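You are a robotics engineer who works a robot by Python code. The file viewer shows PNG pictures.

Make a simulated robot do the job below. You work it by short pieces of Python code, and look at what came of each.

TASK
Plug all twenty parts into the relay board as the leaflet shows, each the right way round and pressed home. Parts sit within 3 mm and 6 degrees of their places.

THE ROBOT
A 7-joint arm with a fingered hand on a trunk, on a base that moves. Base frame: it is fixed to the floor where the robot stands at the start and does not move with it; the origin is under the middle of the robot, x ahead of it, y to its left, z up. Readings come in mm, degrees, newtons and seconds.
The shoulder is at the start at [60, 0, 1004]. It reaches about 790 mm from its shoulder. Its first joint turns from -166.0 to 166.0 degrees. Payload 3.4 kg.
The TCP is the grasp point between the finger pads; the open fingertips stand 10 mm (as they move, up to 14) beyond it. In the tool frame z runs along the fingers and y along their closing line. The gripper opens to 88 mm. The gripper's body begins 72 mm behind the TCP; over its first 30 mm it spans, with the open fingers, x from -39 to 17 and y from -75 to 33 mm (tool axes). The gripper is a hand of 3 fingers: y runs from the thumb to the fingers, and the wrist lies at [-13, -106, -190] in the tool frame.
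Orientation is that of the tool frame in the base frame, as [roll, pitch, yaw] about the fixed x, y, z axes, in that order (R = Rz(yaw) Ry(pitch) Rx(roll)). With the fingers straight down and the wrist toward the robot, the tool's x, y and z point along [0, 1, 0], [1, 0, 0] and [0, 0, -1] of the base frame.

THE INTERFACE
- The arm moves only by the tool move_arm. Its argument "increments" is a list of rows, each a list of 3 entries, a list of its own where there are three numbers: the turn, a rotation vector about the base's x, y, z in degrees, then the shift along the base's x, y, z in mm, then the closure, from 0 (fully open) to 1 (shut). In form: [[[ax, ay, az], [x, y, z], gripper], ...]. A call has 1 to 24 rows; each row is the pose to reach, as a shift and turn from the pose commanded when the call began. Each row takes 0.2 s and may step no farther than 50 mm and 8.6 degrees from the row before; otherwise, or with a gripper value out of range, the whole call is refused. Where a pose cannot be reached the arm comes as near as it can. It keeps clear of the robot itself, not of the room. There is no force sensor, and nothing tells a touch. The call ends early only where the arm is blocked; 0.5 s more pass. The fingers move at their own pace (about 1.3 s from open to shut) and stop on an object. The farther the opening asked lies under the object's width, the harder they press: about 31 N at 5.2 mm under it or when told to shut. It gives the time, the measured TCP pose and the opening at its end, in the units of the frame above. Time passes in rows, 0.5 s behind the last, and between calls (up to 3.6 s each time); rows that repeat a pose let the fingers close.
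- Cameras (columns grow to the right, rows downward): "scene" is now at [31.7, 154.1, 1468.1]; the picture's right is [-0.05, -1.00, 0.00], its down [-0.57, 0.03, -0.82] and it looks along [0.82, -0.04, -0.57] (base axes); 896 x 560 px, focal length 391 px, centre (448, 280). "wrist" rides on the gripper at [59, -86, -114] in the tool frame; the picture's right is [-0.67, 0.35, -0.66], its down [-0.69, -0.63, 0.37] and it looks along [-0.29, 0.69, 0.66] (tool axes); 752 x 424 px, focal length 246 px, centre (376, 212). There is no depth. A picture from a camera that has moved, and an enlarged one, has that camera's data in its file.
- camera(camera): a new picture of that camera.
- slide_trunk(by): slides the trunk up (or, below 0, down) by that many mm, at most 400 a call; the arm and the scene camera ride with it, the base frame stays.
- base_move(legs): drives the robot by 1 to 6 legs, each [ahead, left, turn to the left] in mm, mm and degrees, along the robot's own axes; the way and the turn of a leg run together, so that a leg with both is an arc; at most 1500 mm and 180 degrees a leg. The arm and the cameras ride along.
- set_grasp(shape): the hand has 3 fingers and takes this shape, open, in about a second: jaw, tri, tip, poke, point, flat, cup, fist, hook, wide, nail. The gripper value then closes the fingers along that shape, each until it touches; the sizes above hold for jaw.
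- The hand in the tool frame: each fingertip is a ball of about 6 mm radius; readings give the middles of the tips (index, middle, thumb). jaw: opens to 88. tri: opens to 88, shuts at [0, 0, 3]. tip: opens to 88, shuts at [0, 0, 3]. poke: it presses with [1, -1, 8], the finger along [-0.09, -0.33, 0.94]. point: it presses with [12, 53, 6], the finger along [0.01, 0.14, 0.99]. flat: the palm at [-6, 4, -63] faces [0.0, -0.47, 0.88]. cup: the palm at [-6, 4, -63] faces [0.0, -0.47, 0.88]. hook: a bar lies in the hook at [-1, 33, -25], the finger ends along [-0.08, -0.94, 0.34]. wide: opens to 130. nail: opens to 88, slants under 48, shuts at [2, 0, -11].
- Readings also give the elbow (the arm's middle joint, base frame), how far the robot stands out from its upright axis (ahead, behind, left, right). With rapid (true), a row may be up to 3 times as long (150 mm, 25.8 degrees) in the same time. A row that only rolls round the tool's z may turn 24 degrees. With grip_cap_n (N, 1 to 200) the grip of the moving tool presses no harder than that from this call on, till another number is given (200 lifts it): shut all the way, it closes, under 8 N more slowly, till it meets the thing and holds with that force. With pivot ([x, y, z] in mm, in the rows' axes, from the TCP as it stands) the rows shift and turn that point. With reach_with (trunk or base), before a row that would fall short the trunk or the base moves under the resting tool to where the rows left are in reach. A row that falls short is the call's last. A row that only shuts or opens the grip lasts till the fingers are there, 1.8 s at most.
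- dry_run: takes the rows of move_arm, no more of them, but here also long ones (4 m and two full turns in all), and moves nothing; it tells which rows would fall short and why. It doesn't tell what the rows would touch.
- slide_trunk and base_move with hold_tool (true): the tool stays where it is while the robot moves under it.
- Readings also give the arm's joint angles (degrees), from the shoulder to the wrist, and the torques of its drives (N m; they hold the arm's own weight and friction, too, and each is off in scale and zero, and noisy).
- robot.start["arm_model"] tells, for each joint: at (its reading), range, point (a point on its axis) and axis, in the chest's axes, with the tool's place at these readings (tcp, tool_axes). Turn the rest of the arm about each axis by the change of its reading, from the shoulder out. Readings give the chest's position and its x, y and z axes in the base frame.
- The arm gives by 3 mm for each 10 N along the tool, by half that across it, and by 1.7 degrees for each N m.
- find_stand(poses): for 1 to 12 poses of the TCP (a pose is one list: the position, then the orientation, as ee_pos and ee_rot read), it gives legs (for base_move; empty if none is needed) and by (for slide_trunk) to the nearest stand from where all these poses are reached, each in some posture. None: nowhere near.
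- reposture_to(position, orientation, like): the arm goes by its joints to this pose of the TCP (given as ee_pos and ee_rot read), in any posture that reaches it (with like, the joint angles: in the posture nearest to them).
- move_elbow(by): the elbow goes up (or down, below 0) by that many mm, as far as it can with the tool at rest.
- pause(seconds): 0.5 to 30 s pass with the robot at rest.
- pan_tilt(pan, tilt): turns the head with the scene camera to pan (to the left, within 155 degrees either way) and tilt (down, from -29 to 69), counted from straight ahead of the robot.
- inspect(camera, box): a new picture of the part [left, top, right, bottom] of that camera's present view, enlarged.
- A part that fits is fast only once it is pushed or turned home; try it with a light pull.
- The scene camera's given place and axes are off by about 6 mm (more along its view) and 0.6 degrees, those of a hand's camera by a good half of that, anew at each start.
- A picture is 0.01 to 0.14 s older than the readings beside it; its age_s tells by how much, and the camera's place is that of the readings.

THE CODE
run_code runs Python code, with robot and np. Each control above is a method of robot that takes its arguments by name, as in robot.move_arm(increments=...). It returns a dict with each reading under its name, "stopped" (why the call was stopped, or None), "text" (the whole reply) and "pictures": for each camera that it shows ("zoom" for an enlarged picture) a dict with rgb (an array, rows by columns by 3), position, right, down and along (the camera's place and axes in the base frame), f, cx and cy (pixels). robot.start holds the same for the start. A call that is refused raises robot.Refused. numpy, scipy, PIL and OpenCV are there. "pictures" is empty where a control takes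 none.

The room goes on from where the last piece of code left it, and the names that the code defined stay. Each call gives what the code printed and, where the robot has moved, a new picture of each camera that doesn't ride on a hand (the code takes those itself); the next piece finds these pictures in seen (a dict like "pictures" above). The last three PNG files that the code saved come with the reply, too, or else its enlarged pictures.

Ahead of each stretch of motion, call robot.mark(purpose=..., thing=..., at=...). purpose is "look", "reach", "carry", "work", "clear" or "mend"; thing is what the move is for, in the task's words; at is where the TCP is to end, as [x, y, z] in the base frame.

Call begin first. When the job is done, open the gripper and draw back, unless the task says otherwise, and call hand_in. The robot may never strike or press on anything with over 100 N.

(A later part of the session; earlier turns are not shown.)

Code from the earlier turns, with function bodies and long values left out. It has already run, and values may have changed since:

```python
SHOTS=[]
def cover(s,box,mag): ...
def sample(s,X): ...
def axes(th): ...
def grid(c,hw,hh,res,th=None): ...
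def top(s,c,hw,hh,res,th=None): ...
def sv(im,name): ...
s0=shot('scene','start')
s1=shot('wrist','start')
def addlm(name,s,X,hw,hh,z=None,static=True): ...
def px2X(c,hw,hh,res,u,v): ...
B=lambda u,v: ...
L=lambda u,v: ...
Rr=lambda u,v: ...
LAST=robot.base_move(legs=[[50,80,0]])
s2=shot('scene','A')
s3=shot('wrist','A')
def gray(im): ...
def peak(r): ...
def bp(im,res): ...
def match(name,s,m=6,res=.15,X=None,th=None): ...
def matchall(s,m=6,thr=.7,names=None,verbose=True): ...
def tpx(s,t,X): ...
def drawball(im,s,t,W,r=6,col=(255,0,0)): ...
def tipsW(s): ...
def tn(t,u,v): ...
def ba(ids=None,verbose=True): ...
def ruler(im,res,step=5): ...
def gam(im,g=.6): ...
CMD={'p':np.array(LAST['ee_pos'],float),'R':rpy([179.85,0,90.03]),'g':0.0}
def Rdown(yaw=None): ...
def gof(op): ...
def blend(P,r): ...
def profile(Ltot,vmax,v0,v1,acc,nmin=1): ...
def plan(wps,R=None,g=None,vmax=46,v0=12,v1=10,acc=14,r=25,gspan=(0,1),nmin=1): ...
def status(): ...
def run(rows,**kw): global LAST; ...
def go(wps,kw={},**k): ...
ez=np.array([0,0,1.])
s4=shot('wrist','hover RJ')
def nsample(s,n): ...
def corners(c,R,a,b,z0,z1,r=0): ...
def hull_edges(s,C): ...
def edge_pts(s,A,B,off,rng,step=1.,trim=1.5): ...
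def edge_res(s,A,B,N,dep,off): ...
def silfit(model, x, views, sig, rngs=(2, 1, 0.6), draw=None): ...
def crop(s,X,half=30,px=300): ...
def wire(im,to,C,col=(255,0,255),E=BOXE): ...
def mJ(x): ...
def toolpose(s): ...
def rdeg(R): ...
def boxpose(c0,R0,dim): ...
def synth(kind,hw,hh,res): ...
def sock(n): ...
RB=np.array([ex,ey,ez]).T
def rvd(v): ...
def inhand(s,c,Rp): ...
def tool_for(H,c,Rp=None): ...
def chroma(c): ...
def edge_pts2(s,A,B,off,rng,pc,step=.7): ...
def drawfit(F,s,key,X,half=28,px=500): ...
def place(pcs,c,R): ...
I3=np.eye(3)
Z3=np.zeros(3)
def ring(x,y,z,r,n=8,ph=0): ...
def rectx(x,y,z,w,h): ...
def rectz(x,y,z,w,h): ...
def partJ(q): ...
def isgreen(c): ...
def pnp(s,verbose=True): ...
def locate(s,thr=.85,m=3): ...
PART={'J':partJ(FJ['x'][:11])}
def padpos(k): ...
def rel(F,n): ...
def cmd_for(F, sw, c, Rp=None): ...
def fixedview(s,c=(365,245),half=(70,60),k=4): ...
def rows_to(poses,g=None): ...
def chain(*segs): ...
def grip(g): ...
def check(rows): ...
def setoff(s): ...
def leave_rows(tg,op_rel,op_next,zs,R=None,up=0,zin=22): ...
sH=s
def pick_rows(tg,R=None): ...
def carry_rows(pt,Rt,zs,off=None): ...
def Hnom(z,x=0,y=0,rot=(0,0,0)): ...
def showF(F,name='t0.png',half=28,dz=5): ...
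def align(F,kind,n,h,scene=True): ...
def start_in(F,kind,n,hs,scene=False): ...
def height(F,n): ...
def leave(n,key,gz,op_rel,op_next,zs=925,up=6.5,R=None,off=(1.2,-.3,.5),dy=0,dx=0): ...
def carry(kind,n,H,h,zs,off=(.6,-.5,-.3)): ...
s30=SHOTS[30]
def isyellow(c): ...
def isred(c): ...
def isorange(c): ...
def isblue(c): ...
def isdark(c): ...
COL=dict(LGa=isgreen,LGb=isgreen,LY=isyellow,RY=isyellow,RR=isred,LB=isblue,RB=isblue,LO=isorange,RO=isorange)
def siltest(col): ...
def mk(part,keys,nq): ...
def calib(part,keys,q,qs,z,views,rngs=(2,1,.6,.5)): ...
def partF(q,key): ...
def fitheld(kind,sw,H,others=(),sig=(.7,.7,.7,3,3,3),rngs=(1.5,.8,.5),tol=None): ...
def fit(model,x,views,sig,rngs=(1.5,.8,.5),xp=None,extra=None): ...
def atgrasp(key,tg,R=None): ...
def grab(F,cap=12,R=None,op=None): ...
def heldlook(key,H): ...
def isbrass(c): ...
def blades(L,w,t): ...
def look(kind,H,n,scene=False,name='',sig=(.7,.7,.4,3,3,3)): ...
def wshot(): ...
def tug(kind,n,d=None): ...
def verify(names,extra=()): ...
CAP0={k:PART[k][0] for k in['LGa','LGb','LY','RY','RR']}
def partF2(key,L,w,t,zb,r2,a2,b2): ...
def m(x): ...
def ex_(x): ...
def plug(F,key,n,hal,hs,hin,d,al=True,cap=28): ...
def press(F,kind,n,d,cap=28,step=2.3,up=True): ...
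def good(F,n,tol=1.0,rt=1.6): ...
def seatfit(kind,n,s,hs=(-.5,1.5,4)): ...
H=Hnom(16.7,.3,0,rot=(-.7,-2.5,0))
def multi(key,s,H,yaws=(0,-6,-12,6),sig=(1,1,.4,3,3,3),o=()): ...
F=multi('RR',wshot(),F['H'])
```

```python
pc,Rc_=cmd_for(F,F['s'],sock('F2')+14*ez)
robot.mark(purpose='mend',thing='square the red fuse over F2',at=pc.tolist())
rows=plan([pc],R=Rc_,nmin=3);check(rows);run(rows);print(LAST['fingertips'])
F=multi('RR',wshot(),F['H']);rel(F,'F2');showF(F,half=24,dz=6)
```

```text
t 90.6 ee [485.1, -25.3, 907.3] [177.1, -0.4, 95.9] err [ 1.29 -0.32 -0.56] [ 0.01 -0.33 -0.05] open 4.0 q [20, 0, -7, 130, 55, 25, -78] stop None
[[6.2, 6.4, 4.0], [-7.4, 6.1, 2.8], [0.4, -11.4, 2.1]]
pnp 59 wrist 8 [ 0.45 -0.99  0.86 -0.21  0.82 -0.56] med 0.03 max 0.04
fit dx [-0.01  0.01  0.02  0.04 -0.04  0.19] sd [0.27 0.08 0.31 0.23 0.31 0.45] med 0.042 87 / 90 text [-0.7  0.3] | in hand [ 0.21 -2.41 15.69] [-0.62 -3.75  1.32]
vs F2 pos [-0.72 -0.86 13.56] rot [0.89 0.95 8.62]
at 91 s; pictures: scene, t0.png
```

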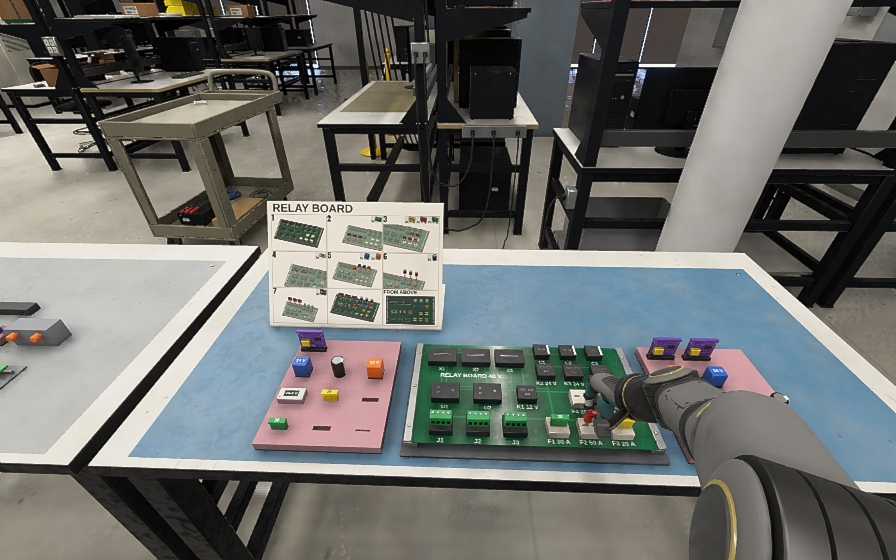

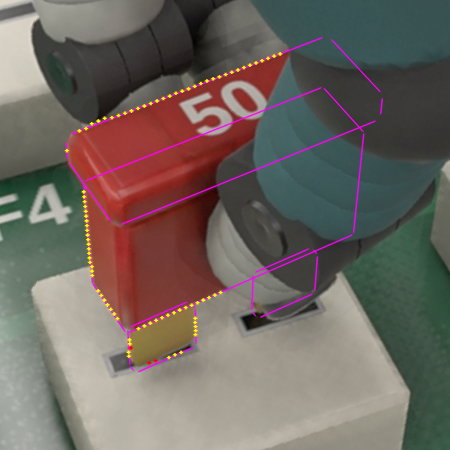

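```python
pc,Rc_=cmd_for(F,F['s'],sock('F2')+13.7*ez)
rows=plan([pc],R=Rc_,nmin=3);run(rows);print(LAST['fingertips'])
F=multi('RR',wshot(),F['H'],yaws=(0,4,-4));rel(F,'F2')
F=plug(F,'RR','F2',13.7,(13.1,11.5,9,6,4,2.5),7.5,11.5,al=False);showF(F,half=24,dz=6)
```

```text
t 91.7 ee [485.0, -24.4, 907.4] [176.6, 0.6, 87.6] err [ 0.67 -0.27 -0.63] [-0.04  0.03  0.27] open 4.0 q [18, -3, -4, 133, 49, 17, -64] stop None
[[6.2, 6.4, 4.0], [-7.4, 6.1, 2.8], [0.4, -11.4, 2.1]]
pnp 60 wrist 13 [ 0.07  0.72 -0.11 -0.29  0.82 -0.24] med 0.02 max 0.06
fit dx [ 0.02 -0.01 -0.02  0.02  0.01  0.03] sd [0.26 0.13 0.31 0.28 0.36 0.44] med 0.045 85 / 92 text [-0.5  0.6] | in hand [ 0.2  -2.35 15.74] [-0.75 -3.68  0.98]
vs F2 pos [-0.78  0.53 13.87] rot [0.27 0.24 0.64]
t 93.3 ee [484.8, -24.9, 899.0] [176.4, 1.2, 86.6] err [-0.21 -0.25  2.33] [-0.37  0.09 -0.08] open 4.5 q [18, -1, -5, 134, 53, 14, -67] stop None
[-0.2, -2.33, -0.13, -2.1, -0.08, -0.16, -0.06]
pnp 61 wrist 11 [-1.8   0.9   1.16 -0.61 -0.82 -0.89] med 0.04 max 0.1
fit dx [ 0.32 -0.07  0.19  2.13  2.89 -0.35] sd [0.27 0.13 0.31 0.39 0.42 0.53] med 0.037 71 / 77 text [-0.2 -0. ] | in hand [ 0.58 -2.61 14.73] [-2.88 -6.56  1.37]
vs F2 pos [-0.04 -0.3   6.16] rot [ 1.88  2.9  -0.62]
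t 94.9 ee [484.3, -24.8, 891.5] [176.0, 1.3, 86.6] err [-0.25 -0.5   6.33] [-0.49 -0.3  -0.08] open 2.0 q [18, 0, -5, 134, 61, 13, -75] stop None
[[5.5, 5.1, 4.2], [-7.4, 6.1, 2.8], [1.0, -10.2, 2.0]] [0.0, 3.92, -0.3, 3.07, -0.76, 0.15, -0.14]
pnp 62 wrist 10 [-0.64  1.26  0.52  0.    0.73  0.63] med 0.03 max 0.05
seat 60 / 61 in hand [ 0.3  -2.16 13.29]
vs F2 pos [-0.46  0.13  0.23] rot [-0.16  2.5  -0.42]
t 96.0 ee [485.0, -24.9, 893.5] [176.5, 1.2, 86.7] err [ 0.45 -0.6  -0.6 ] [-0.36  0.19  0.01] open 1.9 q [18, -1, -5, 134, 56, 14, -71] stop None
[-0.53, -5.21, 0.56, -4.55, 0.35, 0.05, 0.09]
pnp 63 wrist 9 [ 1.74  0.99  1.06  0.64 -0.53  0.78] med 0.01 max 0.04
seat 59 / 62 in hand [ 0.21 -2.2  15.08]
vs F2 pos [-0.44  0.14  0.18] rot [-0.14  2.24 -0.39]
DONE F2
at 96 s; pictures: scene, t0.png
```

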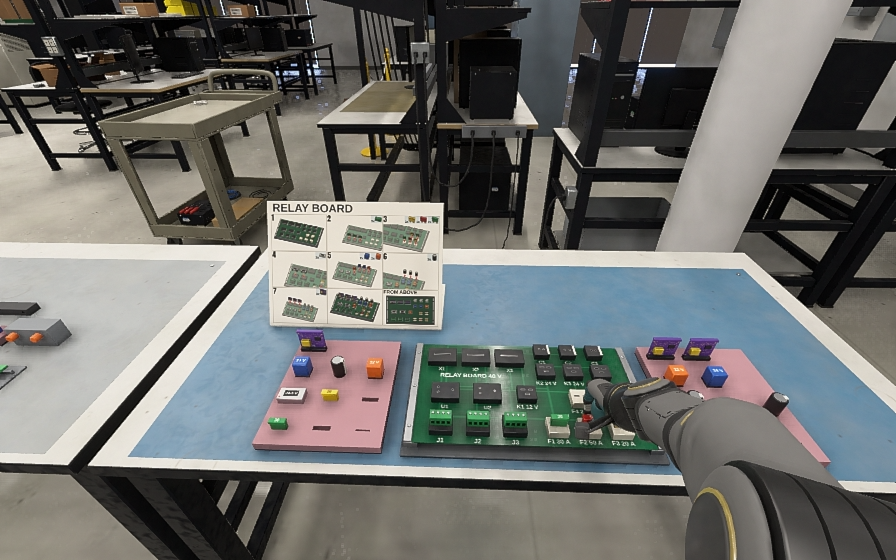

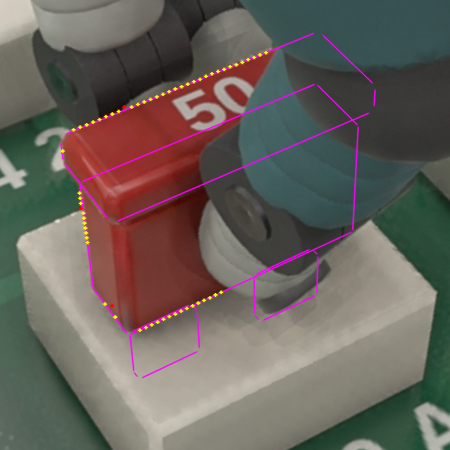

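```python
tg=leave('F2','LY',17.2,26,26,zs=928,up=0,off=(1.3,-2,.4))
F=atgrasp('LY',tg);showF(F,half=24,dz=10)
```

```text
t 97.4 ee [484.7, -24.6, 893.9] [176.6, 1.1, 86.7] err [ 0.15 -0.3  -0.2 ] [-0.25  0.28  0.01] open 27.5 q [18, -1, -5, 134, 56, 14, -70] stop None
t 101.3 ee [570.8, 446.7, 873.2] [180.0, 0.1, 86.1] err [-0.35 -0.17 -1.72] [-0.1   0.01  0.17] open 27.6 q [-22, 53, 41, 68, -73, 60, 83] stop None
pnp 64 wrist 3 [-0.86  1.05 -0.08  0.57  0.62  0.38] med 0.03 max 0.04
fit dx [-0.23  0.08  0.23  0.08  0.27  0.  ] sd [0.14 0.08 0.17 0.17 0.16 0.34] med 0.047 88 / 89 text [-1.2  0.4] | in hand [-1.38  0.83 14.87] [-0.28 -0.32  0.06]
tool off by [-0.84  1.43 -2.33] [-0.2  -0.05  0.07]
OFF [ 0.29 -0.4  -1.7 ]
at 101 s; pictures: scene, t0.png
```

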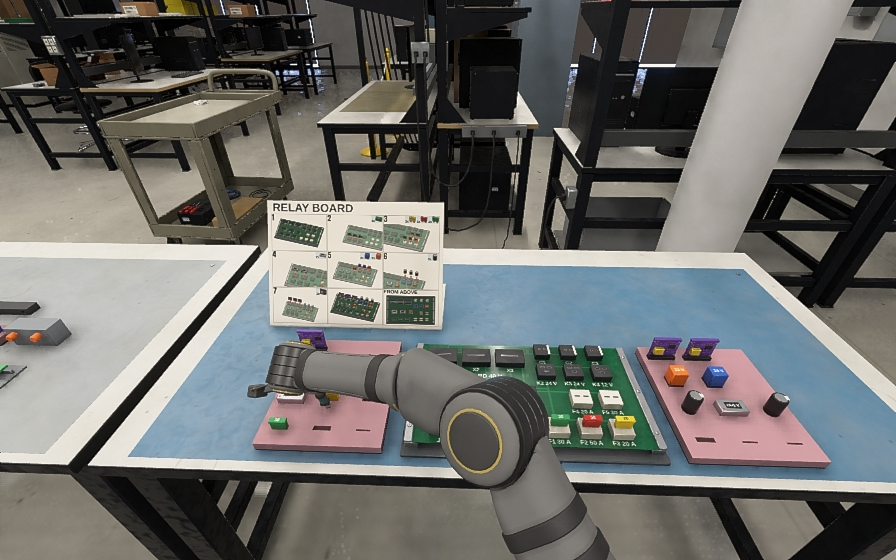

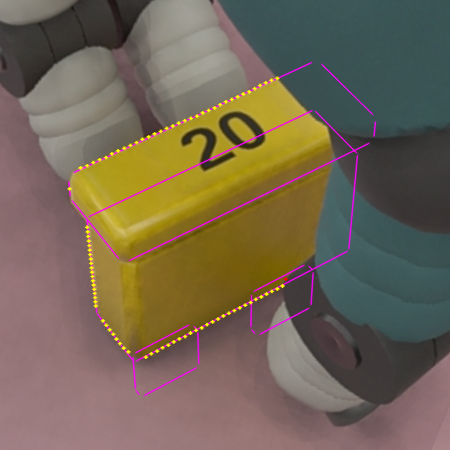

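```python
F=atgrasp('LY',tg)
grab(F,cap=8,op=22)
H=Hnom(17.1,.2,-.5,rot=(-.5,-2.3,0))
F=carry('LY','F4',H,16,930,off=(.8,-.3,0));showF(F,half=24,dz=3)
```

```text
pnp 65 wrist 3 [-0.86  1.05 -0.08  0.57  0.62  0.38] med 0.03 max 0.04
fit dx [-0.23  0.08  0.23  0.08  0.27 -0.01] sd [0.14 0.08 0.17 0.17 0.16 0.34] med 0.048 87 / 89 text [-1.2  0.4] | in hand [-1.38  0.82 14.87] [-0.28 -0.33  0.07]
tool off by [-0.84  1.43 -2.34] [-0.2  -0.05  0.07]
OFF [ 0.29 -0.4  -1.71]
t 103.2 ee [572.4, 446.0, 875.4] [180.0, 0.1, 86.1] err [ 0.51  0.61 -1.86] [-0.3  -0.03  0.24] open 4.1 q [-21, 52, 41, 68, -73, 60, 83] stop None
[[5.5, 7.8, 2.9], [-8.7, 6.0, 4.7], [0.3, -9.5, 2.7]]
t 107.1 ee [546.9, -28.5, 911.1] [178.1, 0.7, 86.0] err [ 1.04  0.45 -0.16] [-0.12  0.51 -0.02] open 4.0 q [74, 17, 61, 118, -19, 16, 1] stop None
[[4.6, 6.8, 3.1], [-8.7, 6.0, 4.7], [0.6, -10.3, 2.8]]
pnp 66 wrist 12 [-1.09 -1.77  0.56 -0.8   1.22 -0.45] med 0.03 max 0.16
pnp 67 scene 25 [-0.03 -0.04 -0.06  0.04  0.04  0.04] med 0.02 max 0.05
fit dx [-0.4  -0.27  0.    0.43 -0.99 -7.63] sd [0.23 0.13 0.27 0.16 0.18 0.33] med 0.109 123 / 152 text [-1.3  0.2] | in hand [ 0.02 -0.65 17.09] [-0.8  -1.35  7.64]
vs F4 pos [-0.07 -0.35 15.12] rot [ 0.29 -0.77 -7.6 ]
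at 107 s; pictures: scene, t0.png
```

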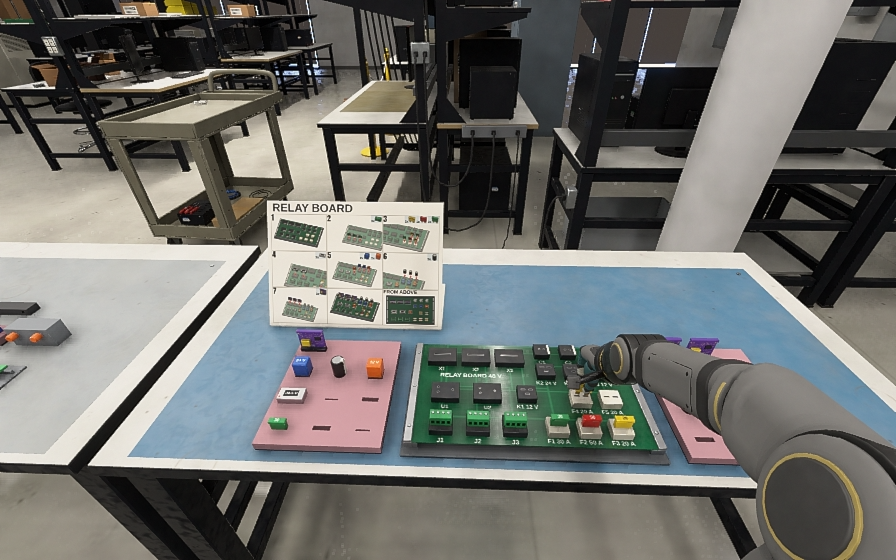

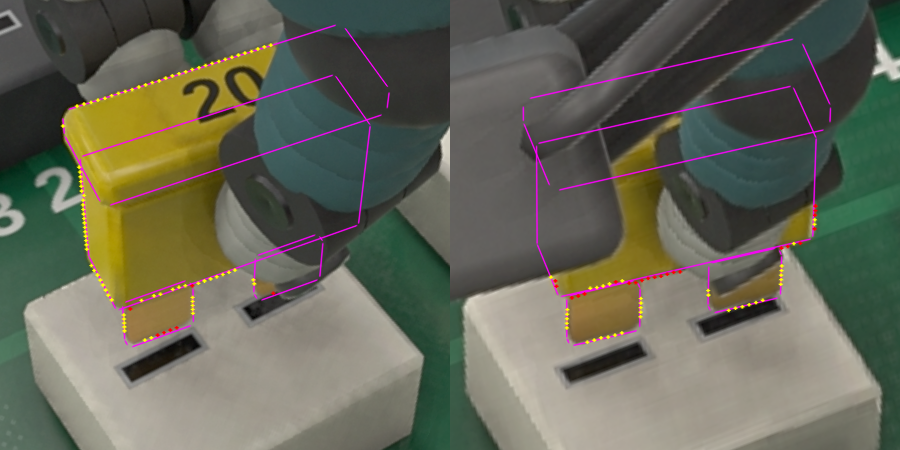

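```python
F=multi('LY',wshot(),F['H'],yaws=(0,-5,5));rel(F,'F4')
pc,Rc_=cmd_for(F,F['s'],sock('F4')+13.7*ez)
rows=plan([pc],R=Rc_,nmin=3);check(rows);run(rows);print(LAST['fingertips'])
F=multi('LY',wshot(),F['H'],yaws=(0,-5,5));rel(F,'F4')
F=plug(F,'LY','F4',13.7,(13.1,11.5,9,6,4,2.5),7.5,11.5,al=False);showF(F,half=24,dz=6)
```

```text
pnp 68 wrist 12 [-1.07 -1.76  0.57 -0.8   1.22 -0.45] med 0.03 max 0.16
fit dx [-0.11  0.06  0.12 -0.04 -0.07 -0.01] sd [0.25 0.14 0.3  0.23 0.25 0.44] med 0.064 83 / 92 text [-1.5  0.4] | in hand [ 0.13 -0.68 16.8 ] [-0.73 -0.8   7.16]
vs F4 pos [-0.11 -0.24 15.41] rot [ 0.21 -1.32 -7.12]
t 108.3 ee [547.1, -28.4, 907.8] [178.9, 0.8, 93.2] err [ 0.73  0.25 -1.75] [-0.13 -0.03  0.05] open 4.0 q [79, 23, 66, 115, -20, 20, -9] stop None
[[4.6, 6.8, 3.1], [-8.7, 6.0, 4.7], [0.6, -10.3, 2.8]]
pnp 69 wrist 14 [-0.76  0.84  0.39 -0.12  0.43 -1.15] med 0.03 max 0.06
fit dx [-0.01  0.    0.01 -0.   -0.   -0.  ] sd [0.26 0.11 0.3  0.21 0.24 0.41] med 0.059 93 / 95 text [-1.3  0.3] | in hand [ 0.17 -0.8  16.78] [-0.81 -1.11  7.34]
vs F4 pos [ 0.38 -0.1  13.81] rot [ 0.11 -0.   -0.02]
t 109.9 ee [548.5, -28.3, 900.6] [178.9, 0.7, 93.3] err [2.5  0.19 2.36] [ 0.08 -0.04  0.13] open 4.4 q [77, 24, 64, 116, -20, 18, -8] stop None
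[-0.47, -4.34, 1.49, -1.94, 0.0, 0.12, 0.04]
pnp 70 wrist 14 [ 1.07 -0.55 -1.15  0.25  0.7   1.11] med 0.03 max 0.17
fit dx [-0.01 -0.19  0.07  0.5   2.13 -0.09] sd [0.27 0.11 0.32 0.33 0.41 0.51] med 0.027 67 / 67 text [-0.6 -0. ] | in hand [ 0.16 -1.29 15.97] [-1.44 -3.2   7.43]
vs F4 pos [-0.43  0.25  6.37] rot [ 0.63  2.07 -0.12]
t 111.5 ee [547.6, -28.5, 894.0] [178.7, 0.8, 93.4] err [ 1.97 -0.15  7.26] [-0.01 -0.24  0.23] open 2.7 q [76, 24, 62, 117, -21, 16, -8] stop None
[[4.6, 6.8, 3.1], [-11.3, 5.4, 2.9], [0.0, -9.0, 2.0]] [0.02, -2.03, -0.93, 0.83, -0.32, 1.12, -0.06]
pnp 71 wrist 12 [ 1.04  0.91 -0.95  0.84  0.9  -0.41] med 0.03 max 0.12
seat 74 / 75 in hand [-0.28 -0.71 14.88]
vs F4 pos [-0.34  0.4   0.27] rot [0.46 2.18 0.04]
t 112.5 ee [547.2, -27.5, 895.1] [179.0, 0.7, 93.5] err [ 1.57  0.85 -1.5 ] [0.07 0.06 0.32] open 2.5 q [77, 24, 63, 117, -21, 17, -8] stop None
[1.38, -6.83, 2.34, -5.21, -0.05, -0.57, -0.02]
pnp 72 wrist 13 [-0.4  -0.29  0.35 -0.49 -0.53  0.5 ] med 0.03 max 0.13
seat 73 / 75 in hand [-0.33 -0.27 16.7 ]
vs F4 pos [-0.27  0.33 -0.04] rot [0.6  1.51 0.17]
DONE F4
at 112 s; pictures: scene, t0.png
```

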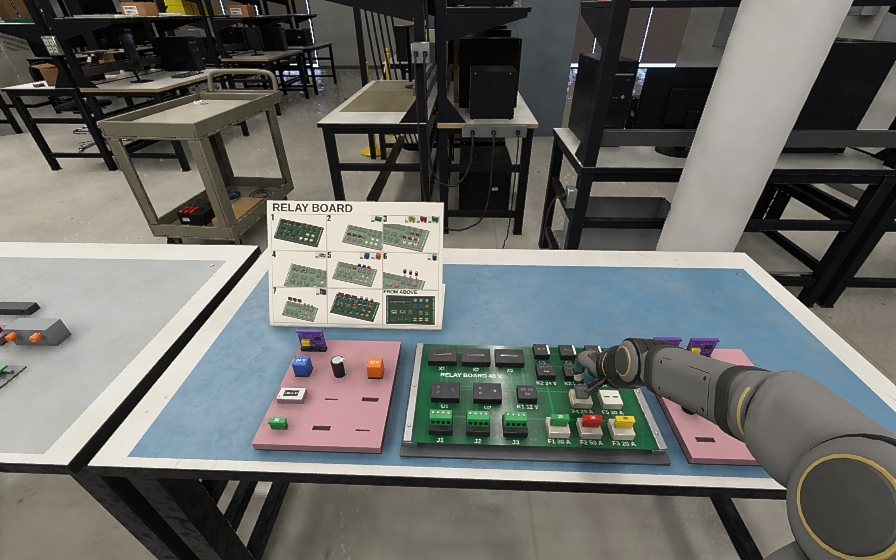

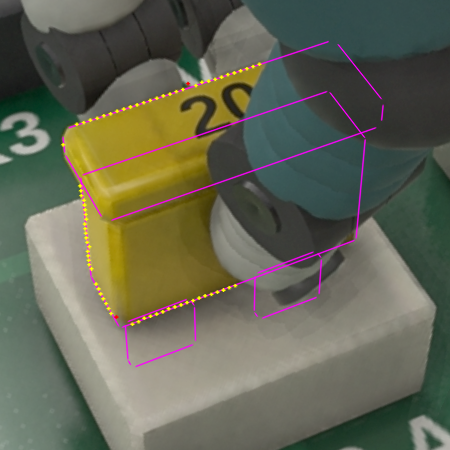

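```python
tg=leave('F4','LGa',17.2,26,26,zs=928,up=0,off=(.8,-1.3,-.6))
F=atgrasp('LGa',tg)
if F['inl']>.7*F['n']:
    grab(F,cap=8,op=22)
    H=Hnom(17.1,.2,-.5,rot=(-.5,-2,2))
    F=carry('LGa','F5',H,16,944,off=(1,0,-.4))
showF(F,half=24,dz=3)
```

```text
t 114.0 ee [546.0, -28.9, 896.0] [178.9, 0.8, 93.2] err [ 0.37 -0.55 -0.6 ] [-0.02 -0.04  0.03] open 24.8 q [77, 24, 64, 116, -20, 18, -8] stop None
t 118.2 ee [514.1, 524.0, 875.6] [179.9, 0.1, 86.0] err [ 2.1  -1.36 -0.32] [-0.11 -0.09  0.07] open 25.3 q [-35, 59, 44, 57, -76, 70, 87] stop None
pnp 73 wrist 1 [-0.26  1.6   0.48  0.48  0.1  -0.07] med 0.01 max 0.01
fit dx [-0.65  0.02  0.11  0.03  0.29  0.23] sd [0.13 0.08 0.18 0.17 0.16 0.31] med 0.054 82 / 87 text [-0.7  1. ] | in hand [ 0.17 -2.86 17.88] [-0.15 -0.38 -0.21]
tool off by [ 2.83 -0.13  0.68] [-0.12 -0.09  0.02]
OFF [ 2.89 -1.55  0.2 ]
t 119.9 ee [511.3, 525.9, 875.9] [179.9, 0.1, 86.0] err [2.11 0.22 0.66] [-0.23 -0.17  0.09] open 4.3 q [-35, 59, 44, 57, -76, 70, 87] stop None
[[5.4, 7.9, 3.0], [-8.8, 7.9, 4.1], [0.7, -8.5, 2.1]]
t 124.6 ee [543.1, -88.0, 910.7] [178.0, 1.0, 88.0] err [ 1.1  -3.92 -0.9 ] [-0.42  0.11 -0.02] open 5.8 q [64, 17, 40, 112, 15, 20, -40] stop None
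[[5.5, 7.9, 3.1], [-8.8, 7.9, 4.1], [0.7, -8.5, 2.1]]
pnp 74 wrist 14 [-1.09  1.25 -1.   -0.3   0.27  0.29] med 0.04 max 0.25
pnp 75 scene 28 [-0.01 -0.05  0.07  0.04  0.01  0.  ] med 0.01 max 0.05
fit dx [ 1.15 -0.37  0.96  1.33  0.62 -0.61] sd [0.22 0.12 0.26 0.19 0.25 0.31] med 0.069 132 / 153 text [-1.4 -0.2] | in hand [ 0.1   0.53 16.18] [-1.83 -2.6   2.63]
vs F5 pos [ 1.54 -2.85 16.54] rot [ 0.95  0.57 -0.56]
at 125 s; pictures: scene, t0.png
```

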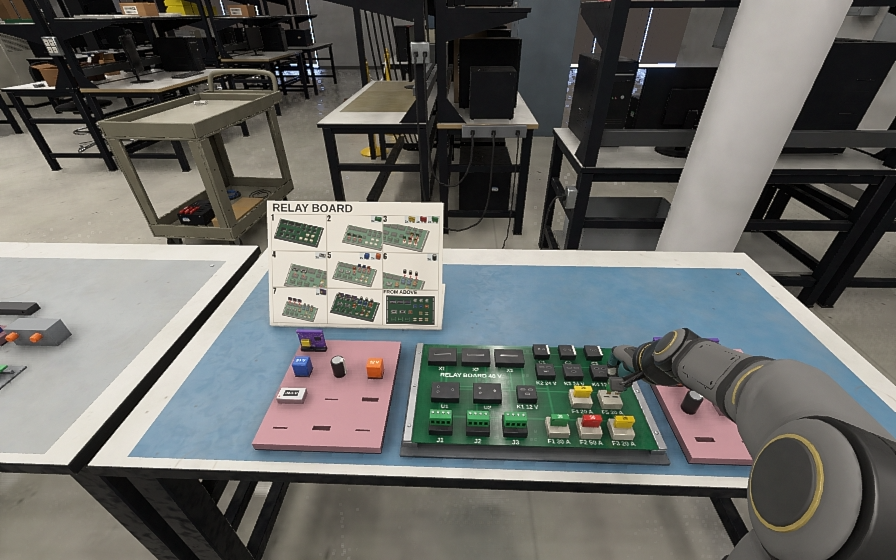

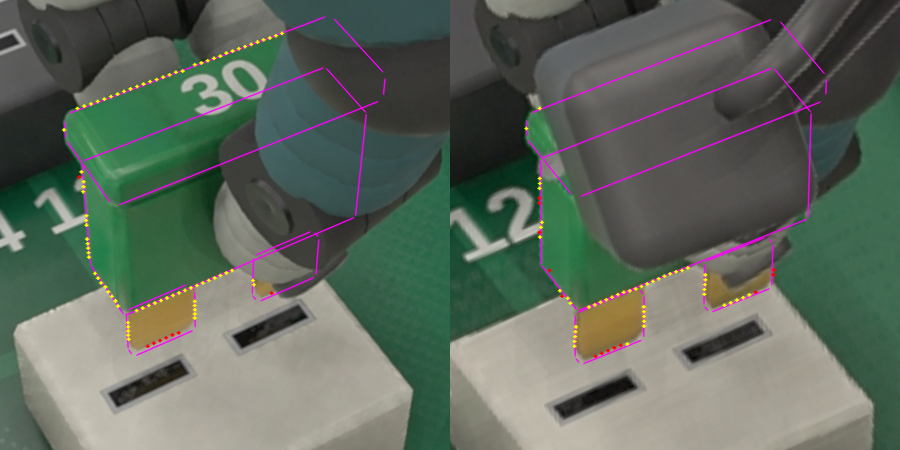

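```python
for k in CAP0: PART[k]=partF2(k,11.5,8,1.5,.35,.3,4.05,14.25)
def finish(F,key,n,hal,hs,hin,d,cap=28,yaws=(0,-5,5)):
    F=multi(key,wshot(),F['H'],yaws=yaws);rel(F,n)
    pc,Rc_=cmd_for(F,F['s'],sock(n)+hal*ez)
    rows=plan([pc],R=Rc_,nmin=2);check(rows);run(rows);print(LAST['fingertips'])
    F=multi(key,wshot(),F['H'],yaws=yaws);rel(F,n)
    return plug(F,key,n,hal,hs,hin,d,al=False,cap=cap)
F['H']=(F['H'][0]+[0,0,.8],F['H'][1])
F=finish(F,'LGa','F5',13.7,(13.1,11.5,9,6,4,2.5),7.5,11.5);showF(F,half=24,dz=6)
```

```text
pnp 76 wrist 14 [-1.09  1.24 -1.   -0.3   0.27  0.29] med 0.04 max 0.25
fit dx [-0.23  0.12  0.27 -0.14 -0.22 -0.11] sd [0.26 0.14 0.3  0.27 0.31 0.4 ] med 0.031 84 / 88 text [-0.8 -0. ] | in hand [ 0.11  0.53 16.24] [-2.05 -2.83  2.61]
vs F5 pos [ 1.54 -2.85 16.47] rot [ 1.18  0.8  -0.53]
t 126.2 ee [540.6, -83.1, 908.5] [177.6, 1.9, 88.5] err [ 0.15 -2.3  -0.3 ] [-0.1   0.45 -0.05] open 5.8 q [65, 16, 42, 114, 16, 18, -41] stop None
[[5.5, 7.9, 3.1], [-8.8, 7.9, 4.1], [0.7, -8.5, 2.1]]
pnp 77 wrist 11 [-0.99  0.94 -1.86 -1.    0.93 -1.  ] med 0.06 max 0.26
fit dx [-0.1   0.05  0.11 -0.05 -0.06 -0.05] sd [0.26 0.13 0.29 0.26 0.25 0.39] med 0.024 91 / 92 text [-0.7  0.1] | in hand [ 0.24  0.32 15.96] [-2.03 -2.73  2.72]
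vs F5 pos [-0.89  0.96 14.38] rot [ 0.28  0.17 -0.14]
t 127.6 ee [541.3, -82.7, 899.9] [176.9, 2.0, 88.5] err [ 0.07 -0.96  2.98] [ 0.07 -0.09 -0.17] open 4.8 q [65, 17, 42, 115, 16, 16, -42] stop None
[-0.89, -4.25, 0.75, -2.54, -0.1, 0.11, 0.06]
pnp 78 wrist 10 [ 1.36 -0.95  0.75 -0.12 -0.69 -0.44] med 0.04 max 0.29
fit dx [ 0.18 -0.13  0.23 -0.82  3.61  0.13] sd [0.28 0.14 0.31 0.36 0.42 0.55] med 0.028 69 / 74 text [-0.2 -0.2] | in hand [-0.04 -0.25 15.04] [-1.29 -6.35  2.51]
vs F5 pos [-0.17  0.69  6.68] rot [-0.65  3.04 -0.02]
t 129.1 ee [541.7, -83.6, 892.2] [176.7, 2.2, 88.6] err [ 0.99 -1.79  6.78] [-0.13 -0.29 -0.07] open 4.0 q [65, 18, 42, 116, 16, 14, -43] stop None
[[4.4, 8.1, 1.9], [-7.2, 6.7, 2.8], [-0.2, -7.4, 2.4]] [-0.8, -1.36, 0.84, 0.74, -0.28, 1.06, -0.04]
pnp 79 wrist 10 [-0.36 -0.76  0.3   0.75  0.71  0.89] med 0.04 max 0.23
seat 67 / 73 in hand [ 0.05  0.65 14.49]
vs F5 pos [-0.26  0.28 -0.18] rot [0.36 1.36 0.38]
t 130.4 ee [541.5, -84.7, 893.1] [177.2, 2.0, 88.8] err [ 0.79 -2.89 -1.7 ] [0.08 0.21 0.12] open 3.5 q [66, 18, 42, 115, 16, 15, -43] stop None
[-1.94, -7.01, 2.46, -3.85, 0.28, 0.21, 0.17]
pnp 80 wrist 10 [-0.83  0.02 -0.86 -0.16  0.1  -0.22] med 0.05 max 0.19
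seat 68 / 73 in hand [ 0.77  0.71 16.02]
vs F5 pos [-0.26  0.26 -0.38] rot [0.57 1.12 0.34]
DONE F5
at 130 s; pictures: scene, t0.png
```

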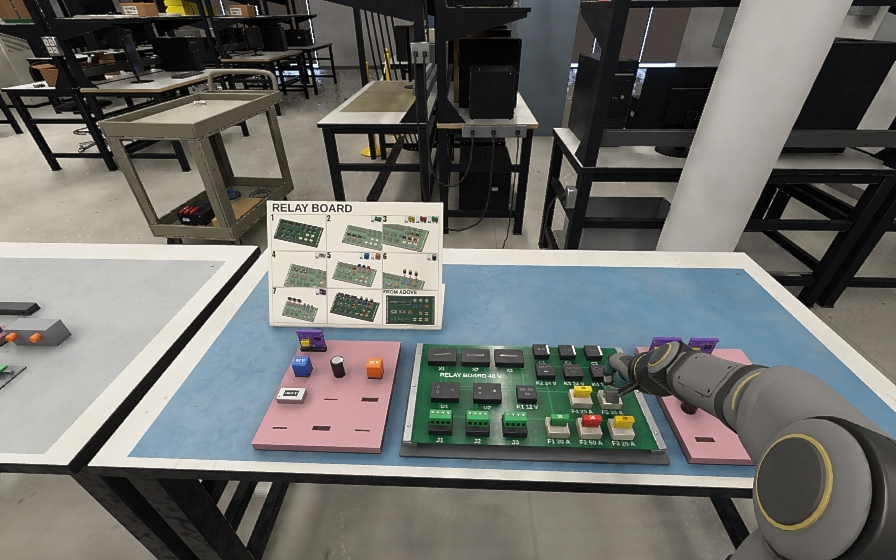

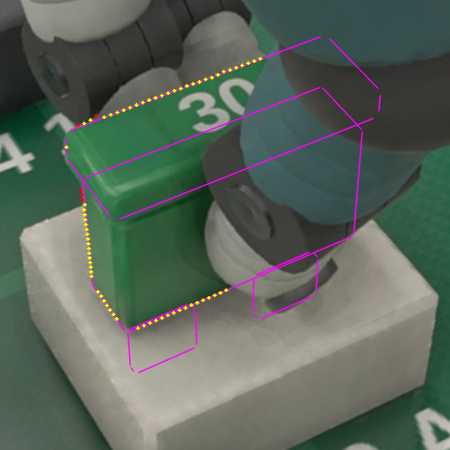

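```python
def lum(c): return float(np.mean(c))
def isgrey(c): return (max(c)-min(c))<.16*max(c)+4
def partU(q,key):
    a,b,h,r,lw,lh,lz,dx,dy,dr=q;up=np.array([0,0,1.])
    return [dict(P=corners(Z3,I3,a,b,0,h,r),r=r,trim=1.0,gmin=.6,test=lambda i,o:lum(i)>45 and np.linalg.norm(i-o)>12 and not(i[2]>1.3*i[0])),
            dict(P=rectz(0,0,h+lz,lw,lh),r=0,N=up,trim=.6,test=lambda i,o:lum(o)>lum(i)+15 and isgrey(o)),
            dict(P=ring(dx,dy,h+lz,dr,12),r=0,N=up,trim=.1,test=lambda i,o:i[0]>1.4*i[1] and o[0]<1.2*o[1])]
s64=SHOTS[64];s45=SHOTS[45];s73=SHOTS[73]
keys=['LU','RU']
views=[(s,k) for s in(s0,s2) for k in keys]+[(s1,'RU'),(sH,'LU'),(s64,'LU'),(SHOTS[53],'RU'),(s30,'LU')]
FU=calib(partU,keys,[13,24,14.6,.8,28,13.6,.3,-8,20,1.9],[1,1,1,.4,1,1,.2,1,1,.3],-14.9,views)
def partK(q,key):
    a,b,h,r,a2,b2,hb,r2=q;t=siltest(COL[key])
    return [dict(P=corners(Z3,I3,a,b,hb+1,h,r),r=r,test=t,trim=1.,use=lambda i,j:i%2 or j%2),dict(P=corners(Z3,I3,a2,b2,0,hb,r2),r=r2,trim=.5,gmin=.5,test=lambda i,o:isdark(i) and lum(o)>lum(i)+10)]
keys=['LB','LO','RB','RO']
views=[(s,k) for s in(s0,s2) for k in keys]+[(s1,'RO'),(s3,'RO'),(sH,'LB'),(s64,'LB'),(s45,'RO'),(s4,'RO')]
FK=calib(partK,keys,[12.5,14.5,35.5,2,13,15,3,.5],[1,1,1,.7,1,1,1,.3],-36,views)
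def partC(q,key):
    R,h,r,dr,dz,mx,my,mw,mh,mz=q;up=np.array([0,0,1.])
    return [dict(P=np.vstack([ring(0,0,r,R-r,32),ring(0,0,h-r,R-r,32)]),r=r,trim=.3,gmin=.5,test=lambda i,o:lum(i)<105 and isgrey(i) and np.linalg.norm(i-o)>12),
            dict(P=ring(0,0,h+dz,dr,32),r=0,N=up,trim=.3,test=lambda i,o:lum(i)>lum(o)+20 and isgrey(o) and isgrey(i)),
            dict(P=rectz(mx,my,h+mz,mw,mh),r=0,N=up,trim=.6,test=lambda i,o:lum(i)>lum(o)+12 and lum(i)>140)]
keys=['LC','RCa','RCb']
views=[(s,k) for s in(s0,s2) for k in keys]+[(s1,'RCa'),(s1,'RCb'),(s3,'RCa'),(sH,'LC'),(s45,'RCa'),(s73,'LC')]
FC=calib(partC,keys,[12.5,39.2,.8,9.8,.3,0,-9.7,5.4,8.2,.5],[1,1,.5,1,.3,.3,1,1,1,.4],-39.6,views)
sv(np.vstack([np.hstack([drawfit(F_,s,k,padpos(k)+h*ez,32,400) for F_,s,k,h in row]) for row in[[(FU,s64,'LU',7),(FK,sH,'LB',18),(FC,sH,'LC',20)],[(FU,s2,'RU',7),(FK,s45,'RO',18),(FC,s45,'RCa',20)]]]),'t0.png')
```

```text
[ 12.87  24.16  13.72  -0.62  27.82  13.79   1.06  -8.15  19.9    2.   -14.67] [0.38 0.1  0.07 0.2 ] 
 sd [0.03 0.03 0.05 0.08 0.03 0.02 0.03 0.04 0.04 0.03 0.04 0.02 0.02] 0.0657129422558367 2720 3140
  LU [540.22 558.26 858.35]
  RU [ 539.87 -265.96  858.39]
[ 12.54  14.73  35.21   1.41  12.74  14.82   3.34   0.42 -35.76] [ 0.32  0.17  0.14  0.11  0.04  0.07 -0.06 -0.09] 
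 sd [0.03 0.02 0.05 0.06 0.05 0.03 0.13 0.1  0.06 0.04 0.02] 0.06399339664842008 2299 2669
  LB [605.07 558.15 858.31]
  LO [604.94 408.29 858.32]
  RB [ 604.68 -265.92  858.32]
  RO [ 604.74 -191.02  858.32]
[ 13.46  37.99   1.23   9.75   0.87   0.15  -9.72   5.55   8.26   1.03 -38.63] [-0.62 -0.23 -0.14  0.14 -0.12  0.01] 
 sd [0.02 0.18 0.16 0.02 0.09 0.05 0.02 0.03 0.06 0.11 0.11 0.05 0.02] 0.07043853323407147 1108 1331
  LC [605.17 483.38 859.09]
  RCa [ 539.99 -191.2   859.05]
  RCb [ 539.81 -341.2   859.05]
at 130 s; pictures: t0.png
```

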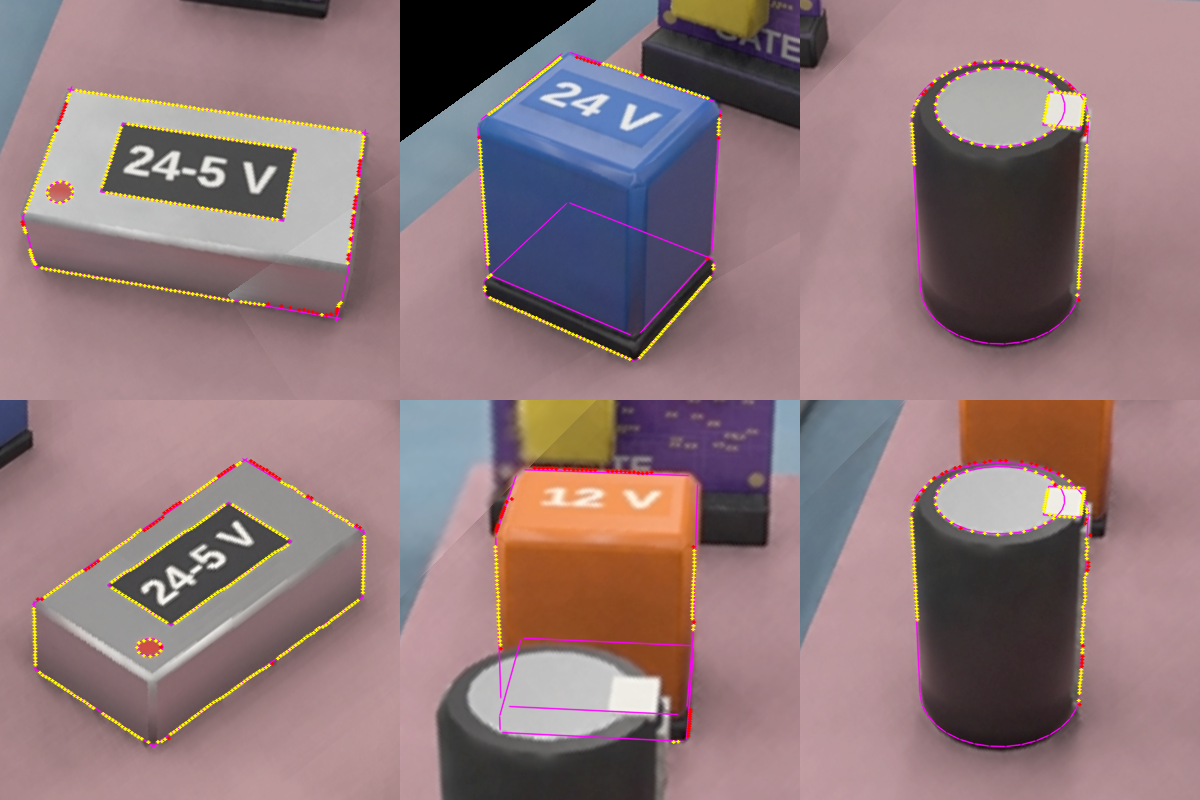

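```python
keys=['LU','RU']
views=[(s,k) for s in(s0,s2) for k in keys]+[(s1,'RU'),(sH,'LU'),(s64,'LU'),(SHOTS[53],'RU'),(s30,'LU')]
FU=calib(partU,keys,[13,24.2,14.2,.3,27.8,13.8,.6,-8.1,20,2],[1,1,1,.01,1,1,.2,1,1,.3],-14.8,views,(1,.6,.5))
tg=leave('F5','RU',14.3,26,41,zs=926,up=0,off=(.5,-.6,-.3))
F=atgrasp('RU',tg);showF(F,half=34,dz=8)
verify(['F1','F2','F3','F4','F5'])
```

```text
[ 13.17  24.69  14.16   0.31  27.83  13.78   0.84  -8.15  19.96   2.   -14.8 ] [ 0.3  -0.   -0.02  0.19] 
 sd [0.02 0.01 0.04 0.01 0.03 0.02 0.02 0.04 0.04 0.03 0.03 0.02 0.02] 0.06578520158367122 2692 3056
  LU [540.13 558.15 858.23]
  RU [ 539.79 -265.97  858.27]
t 131.8 ee [540.5, -81.9, 895.2] [177.2, 2.2, 88.9] err [-0.21 -0.09  0.4 ] [-0.12  0.21  0.22] open 24.6 q [66, 18, 42, 115, 16, 15, -43] stop None
t 134.3 ee [521.6, -304.6, 872.5] [-179.8, -0.1, 86.0] err [ 2.02 -2.5  -0.37] [0.11 0.19 0.07] open 39.0 q [71, 46, 31, 75, 9, 39, -56] stop None
pnp 81 wrist 3 [ 0.04  0.82  1.34  0.05  0.21 -0.92] med 0.03 max 0.04
fit dx [-0.12  0.17  0.14  0.16 -0.11  0.01] sd [0.09 0.05 0.12 0.14 0.14 0.14] med 0.042 237 / 251 text [-0.2 -0.5] | in hand [ 0.19 -0.35 14.74] [-0.    0.17 -0.02]
tool off by [ 0.36 -0.23  0.44] [ 0.16  0.06 -0.  ]
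OFF [ 0.77 -0.65  0.28]
pnp 82 scene 21 [-0.01 -0.02  0.07 -0.01 -0.02 -0.03] med 0.02 max 0.19
F1 [-0.01 -0.05 -0.77  0.1   1.67  0.04] 0.21 107 115
F2 [-0.01  0.03 -0.7   0.97  2.22  0.71] 0.2 113 129
F3 [-0.08 -0.05 -0.66  0.96  2.13  0.57] 0.19 128 135
F4 [-0.05 -0.01 -0.67  1.07  1.84  0.66] 0.19 124 135
F5 [ 0.09  0.12 -0.76  0.36  1.73  0.41] 0.18 89 102
at 134 s; pictures: scene, t0.png, t1.png
```

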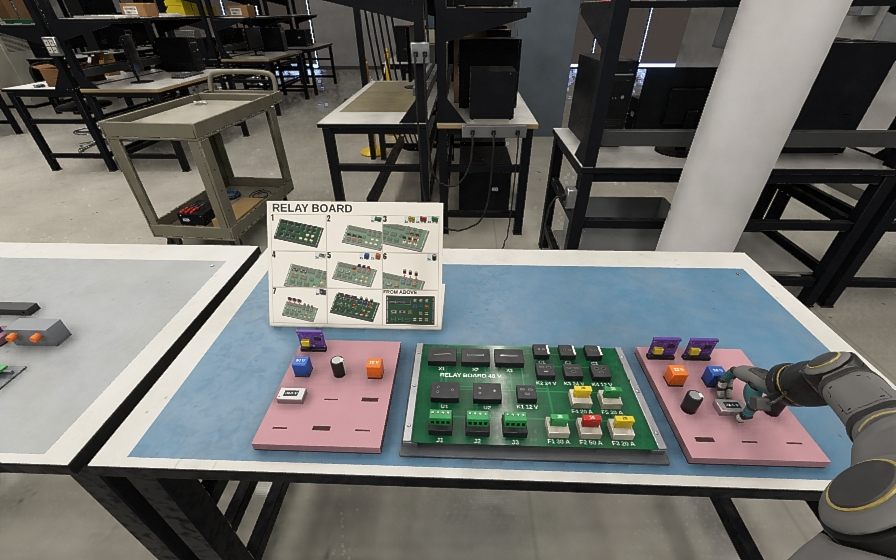

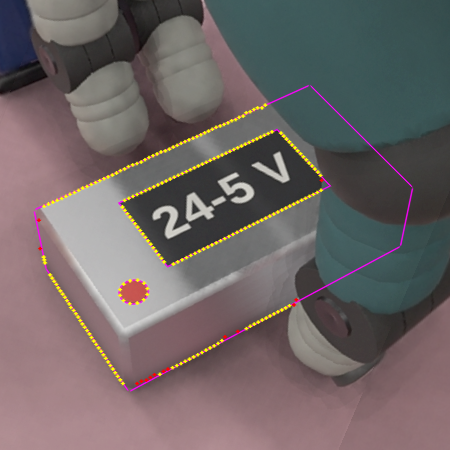

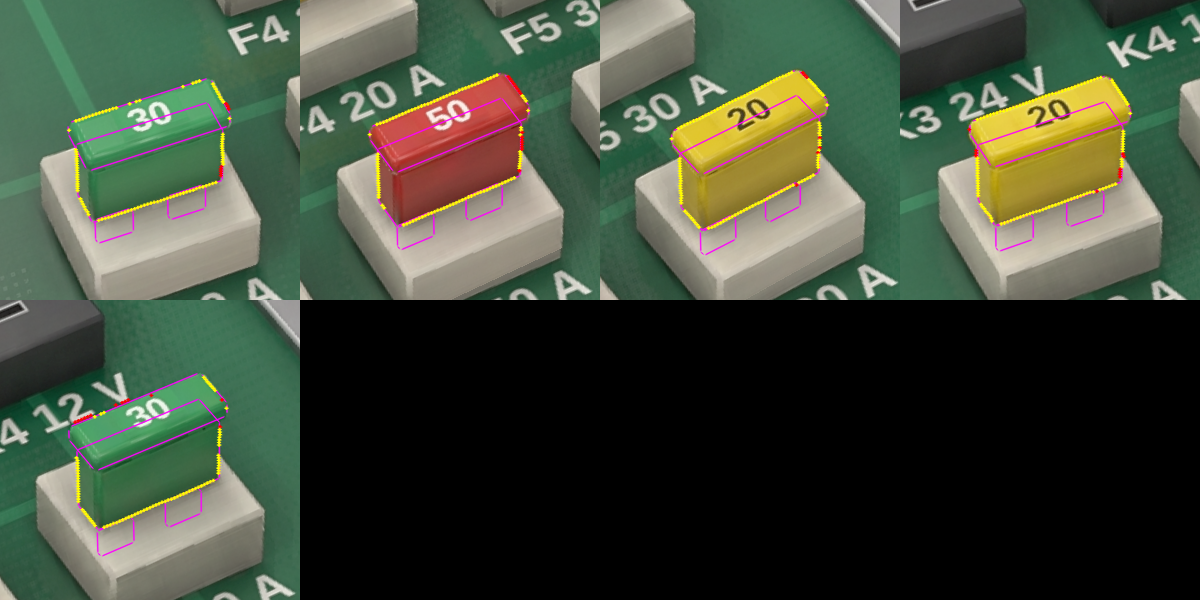

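```python
F['want']=F['want']-.4*ez
grab(F,cap=9,op=37)
F=heldlook('RU',(F['H'][0]-[0,0,.7],F['H'][1]))
if F['inl']>.7*F['n']:
    F=carry('RU','U2',F['H'],15,942,off=(1,.3,-.2))
showF(F,half=34,dz=3)
```

```text
t 135.9 ee [519.4, -302.7, 871.2] [-179.8, -0.1, 86.0] err [ 0.17 -0.86 -0.83] [0.28 0.24 0.06] open 24.5 q [72, 46, 31, 75, 9, 38, -56] stop None
[[4.7, 16.3, 2.7], [-8.1, 18.2, 3.0], [0.0, -17.6, 2.1]]
pnp 83 wrist 3 [-0.76  0.73 -0.57  0.03  0.58 -0.61] med 0.02 max 0.03
fit dx [ 1.73 -0.61  1.   -0.03  0.32 -0.79] sd [0.15 0.07 0.19 0.21 0.22 0.19] med 0.033 186 / 206 text [-1.  -0.5] | in hand [-0.42  1.32 13.04] [ 0.03 -0.14  0.77]
t 139.9 ee [565.1, 145.4, 904.6] [-179.9, -0.1, 86.9] err [ 1.41  0.39 -1.68] [0.13 0.34 0.1 ] open 24.0 q [15, 12, 27, 115, -38, 21, 44] stop None
[[4.7, 16.3, 2.7], [-8.8, 16.6, 3.3], [0.0, -17.6, 2.1]]
pnp 84 wrist 15 [ 1.4  -0.84  0.79  0.33  0.47  0.22] med 0.02 max 0.06
pnp 85 scene 13 [-0.05 -0.03  0.06 -0.    0.    0.02] med 0.02 max 0.04
fit dx [-0.13 -0.39 -0.1   0.39  0.3   0.25] sd [0.1  0.03 0.12 0.14 0.17 0.12] med 0.051 329 / 387 text [-0.6  0.4] | in hand [-0.74  1.14 13.14] [-0.36 -0.44  0.53]
vs U2 pos [ 0.29  0.71 14.66] rot [0.63 0.45 0.4 ]
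at 140 s; pictures: scene, t0.png
```

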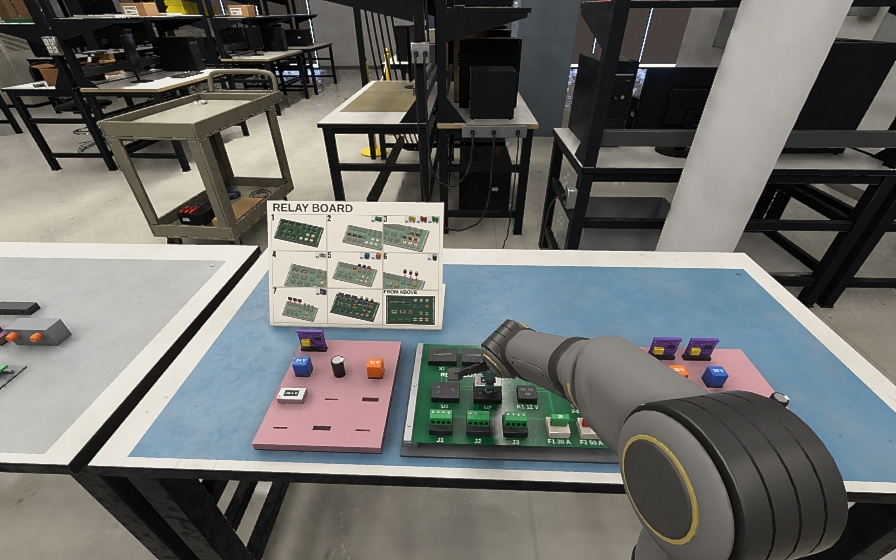

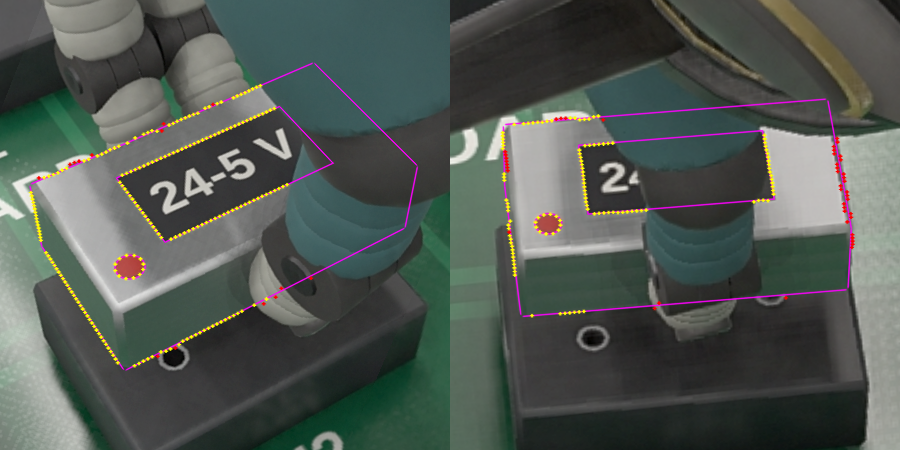

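```python
F=start_in(F,'RU','U2',(13.5,12,10,8,6,4,2.5));showF(F,half=34,dz=3)
```

```text
t 141.6 ee [564.0, 144.6, 896.4] [179.3, 0.8, 86.4] err [0.74 0.12 2.3 ] [-0.16  0.   -0.  ] open 23.7 q [16, 14, 28, 116, -47, 21, 53] stop None
[-0.14, -4.18, 0.18, -1.83, -0.07, 0.3, 0.02]
pnp 86 wrist 14 [-0.72  0.99 -0.57  0.5  -0.37  0.48] med 0.02 max 0.06
fit dx [-0.17 -0.02  0.49  3.91  0.12  0.12] sd [0.14 0.06 0.18 0.19 0.2  0.17] med 0.025 199 / 211 text [-0.5  0.9] | in hand [-0.13  0.96 11.98] [-4.27 -0.55  0.45]
vs U2 pos [-0.19 -0.32  6.18] rot [ 3.56 -0.21  0.02]
at 142 s; pictures: scene, t0.png
```

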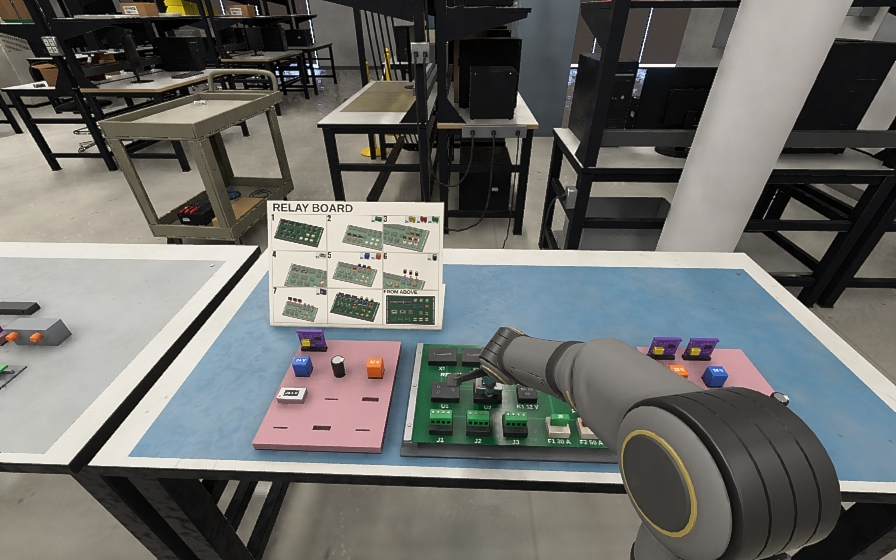

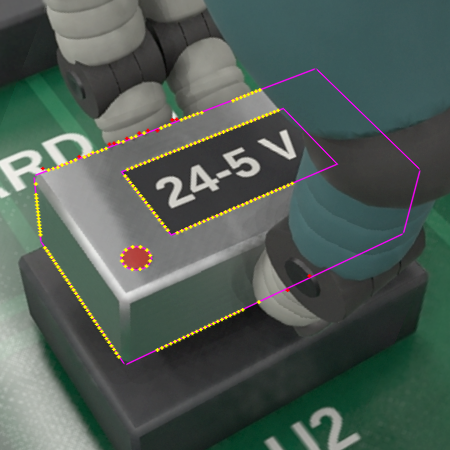

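```python
def press(F,kind,n,d,cap=28,step=2.3,up=True,lvl=0):
    p0=CMD['p'].copy();k=int(np.ceil(d/step));p=toolpose(F['s'])[0]
    lev=F['R'][:,2]*(p[2]-3-F['c'][2]);sh=-np.r_[lev[:2],0]*(.8 if up else 0);w=-rdeg(F['R']@RB.T)*[lvl,lvl,0]
    run(rows_to([(p0-h*ez+sh*min(1,h/4),rvd(w*min(1,h/5))@CMD['R']) for h in np.r_[.4,np.linspace(0,d,k+1)[1:]]]),grip_cap_n=cap);print(LAST['fingertips'],LAST['joint torques'])
    return seatfit(kind,n,wshot())
F=press(F,'RU','U2',11.5,cap=31,lvl=.6,up=False);showF(F,half=34,dz=3)
```

```text
t 143.4 ee [563.9, 147.3, 889.0] [179.0, 2.7, 86.6] err [0.64 2.82 6.4 ] [ 0.05 -0.45  0.21] open 19.8 q [12, 15, 26, 116, -53, 21, 58] stop None
[[5.6, 16.0, 3.3], [-10.5, 16.2, 3.4], [-0.5, -17.1, 1.2]] [1.32, -0.75, -0.69, 2.01, 0.26, 1.18, -0.16]
pnp 87 wrist 14 [ 0.46  0.38  0.1   0.46 -0.27 -0.65] med 0.02 max 0.04
seat 183 / 189 in hand [-1.05  1.16 11.1 ]
vs U2 pos [0.01 0.17 0.34] rot [ 0.71 -1.43  0.13]
at 143 s; pictures: scene, t0.png
```

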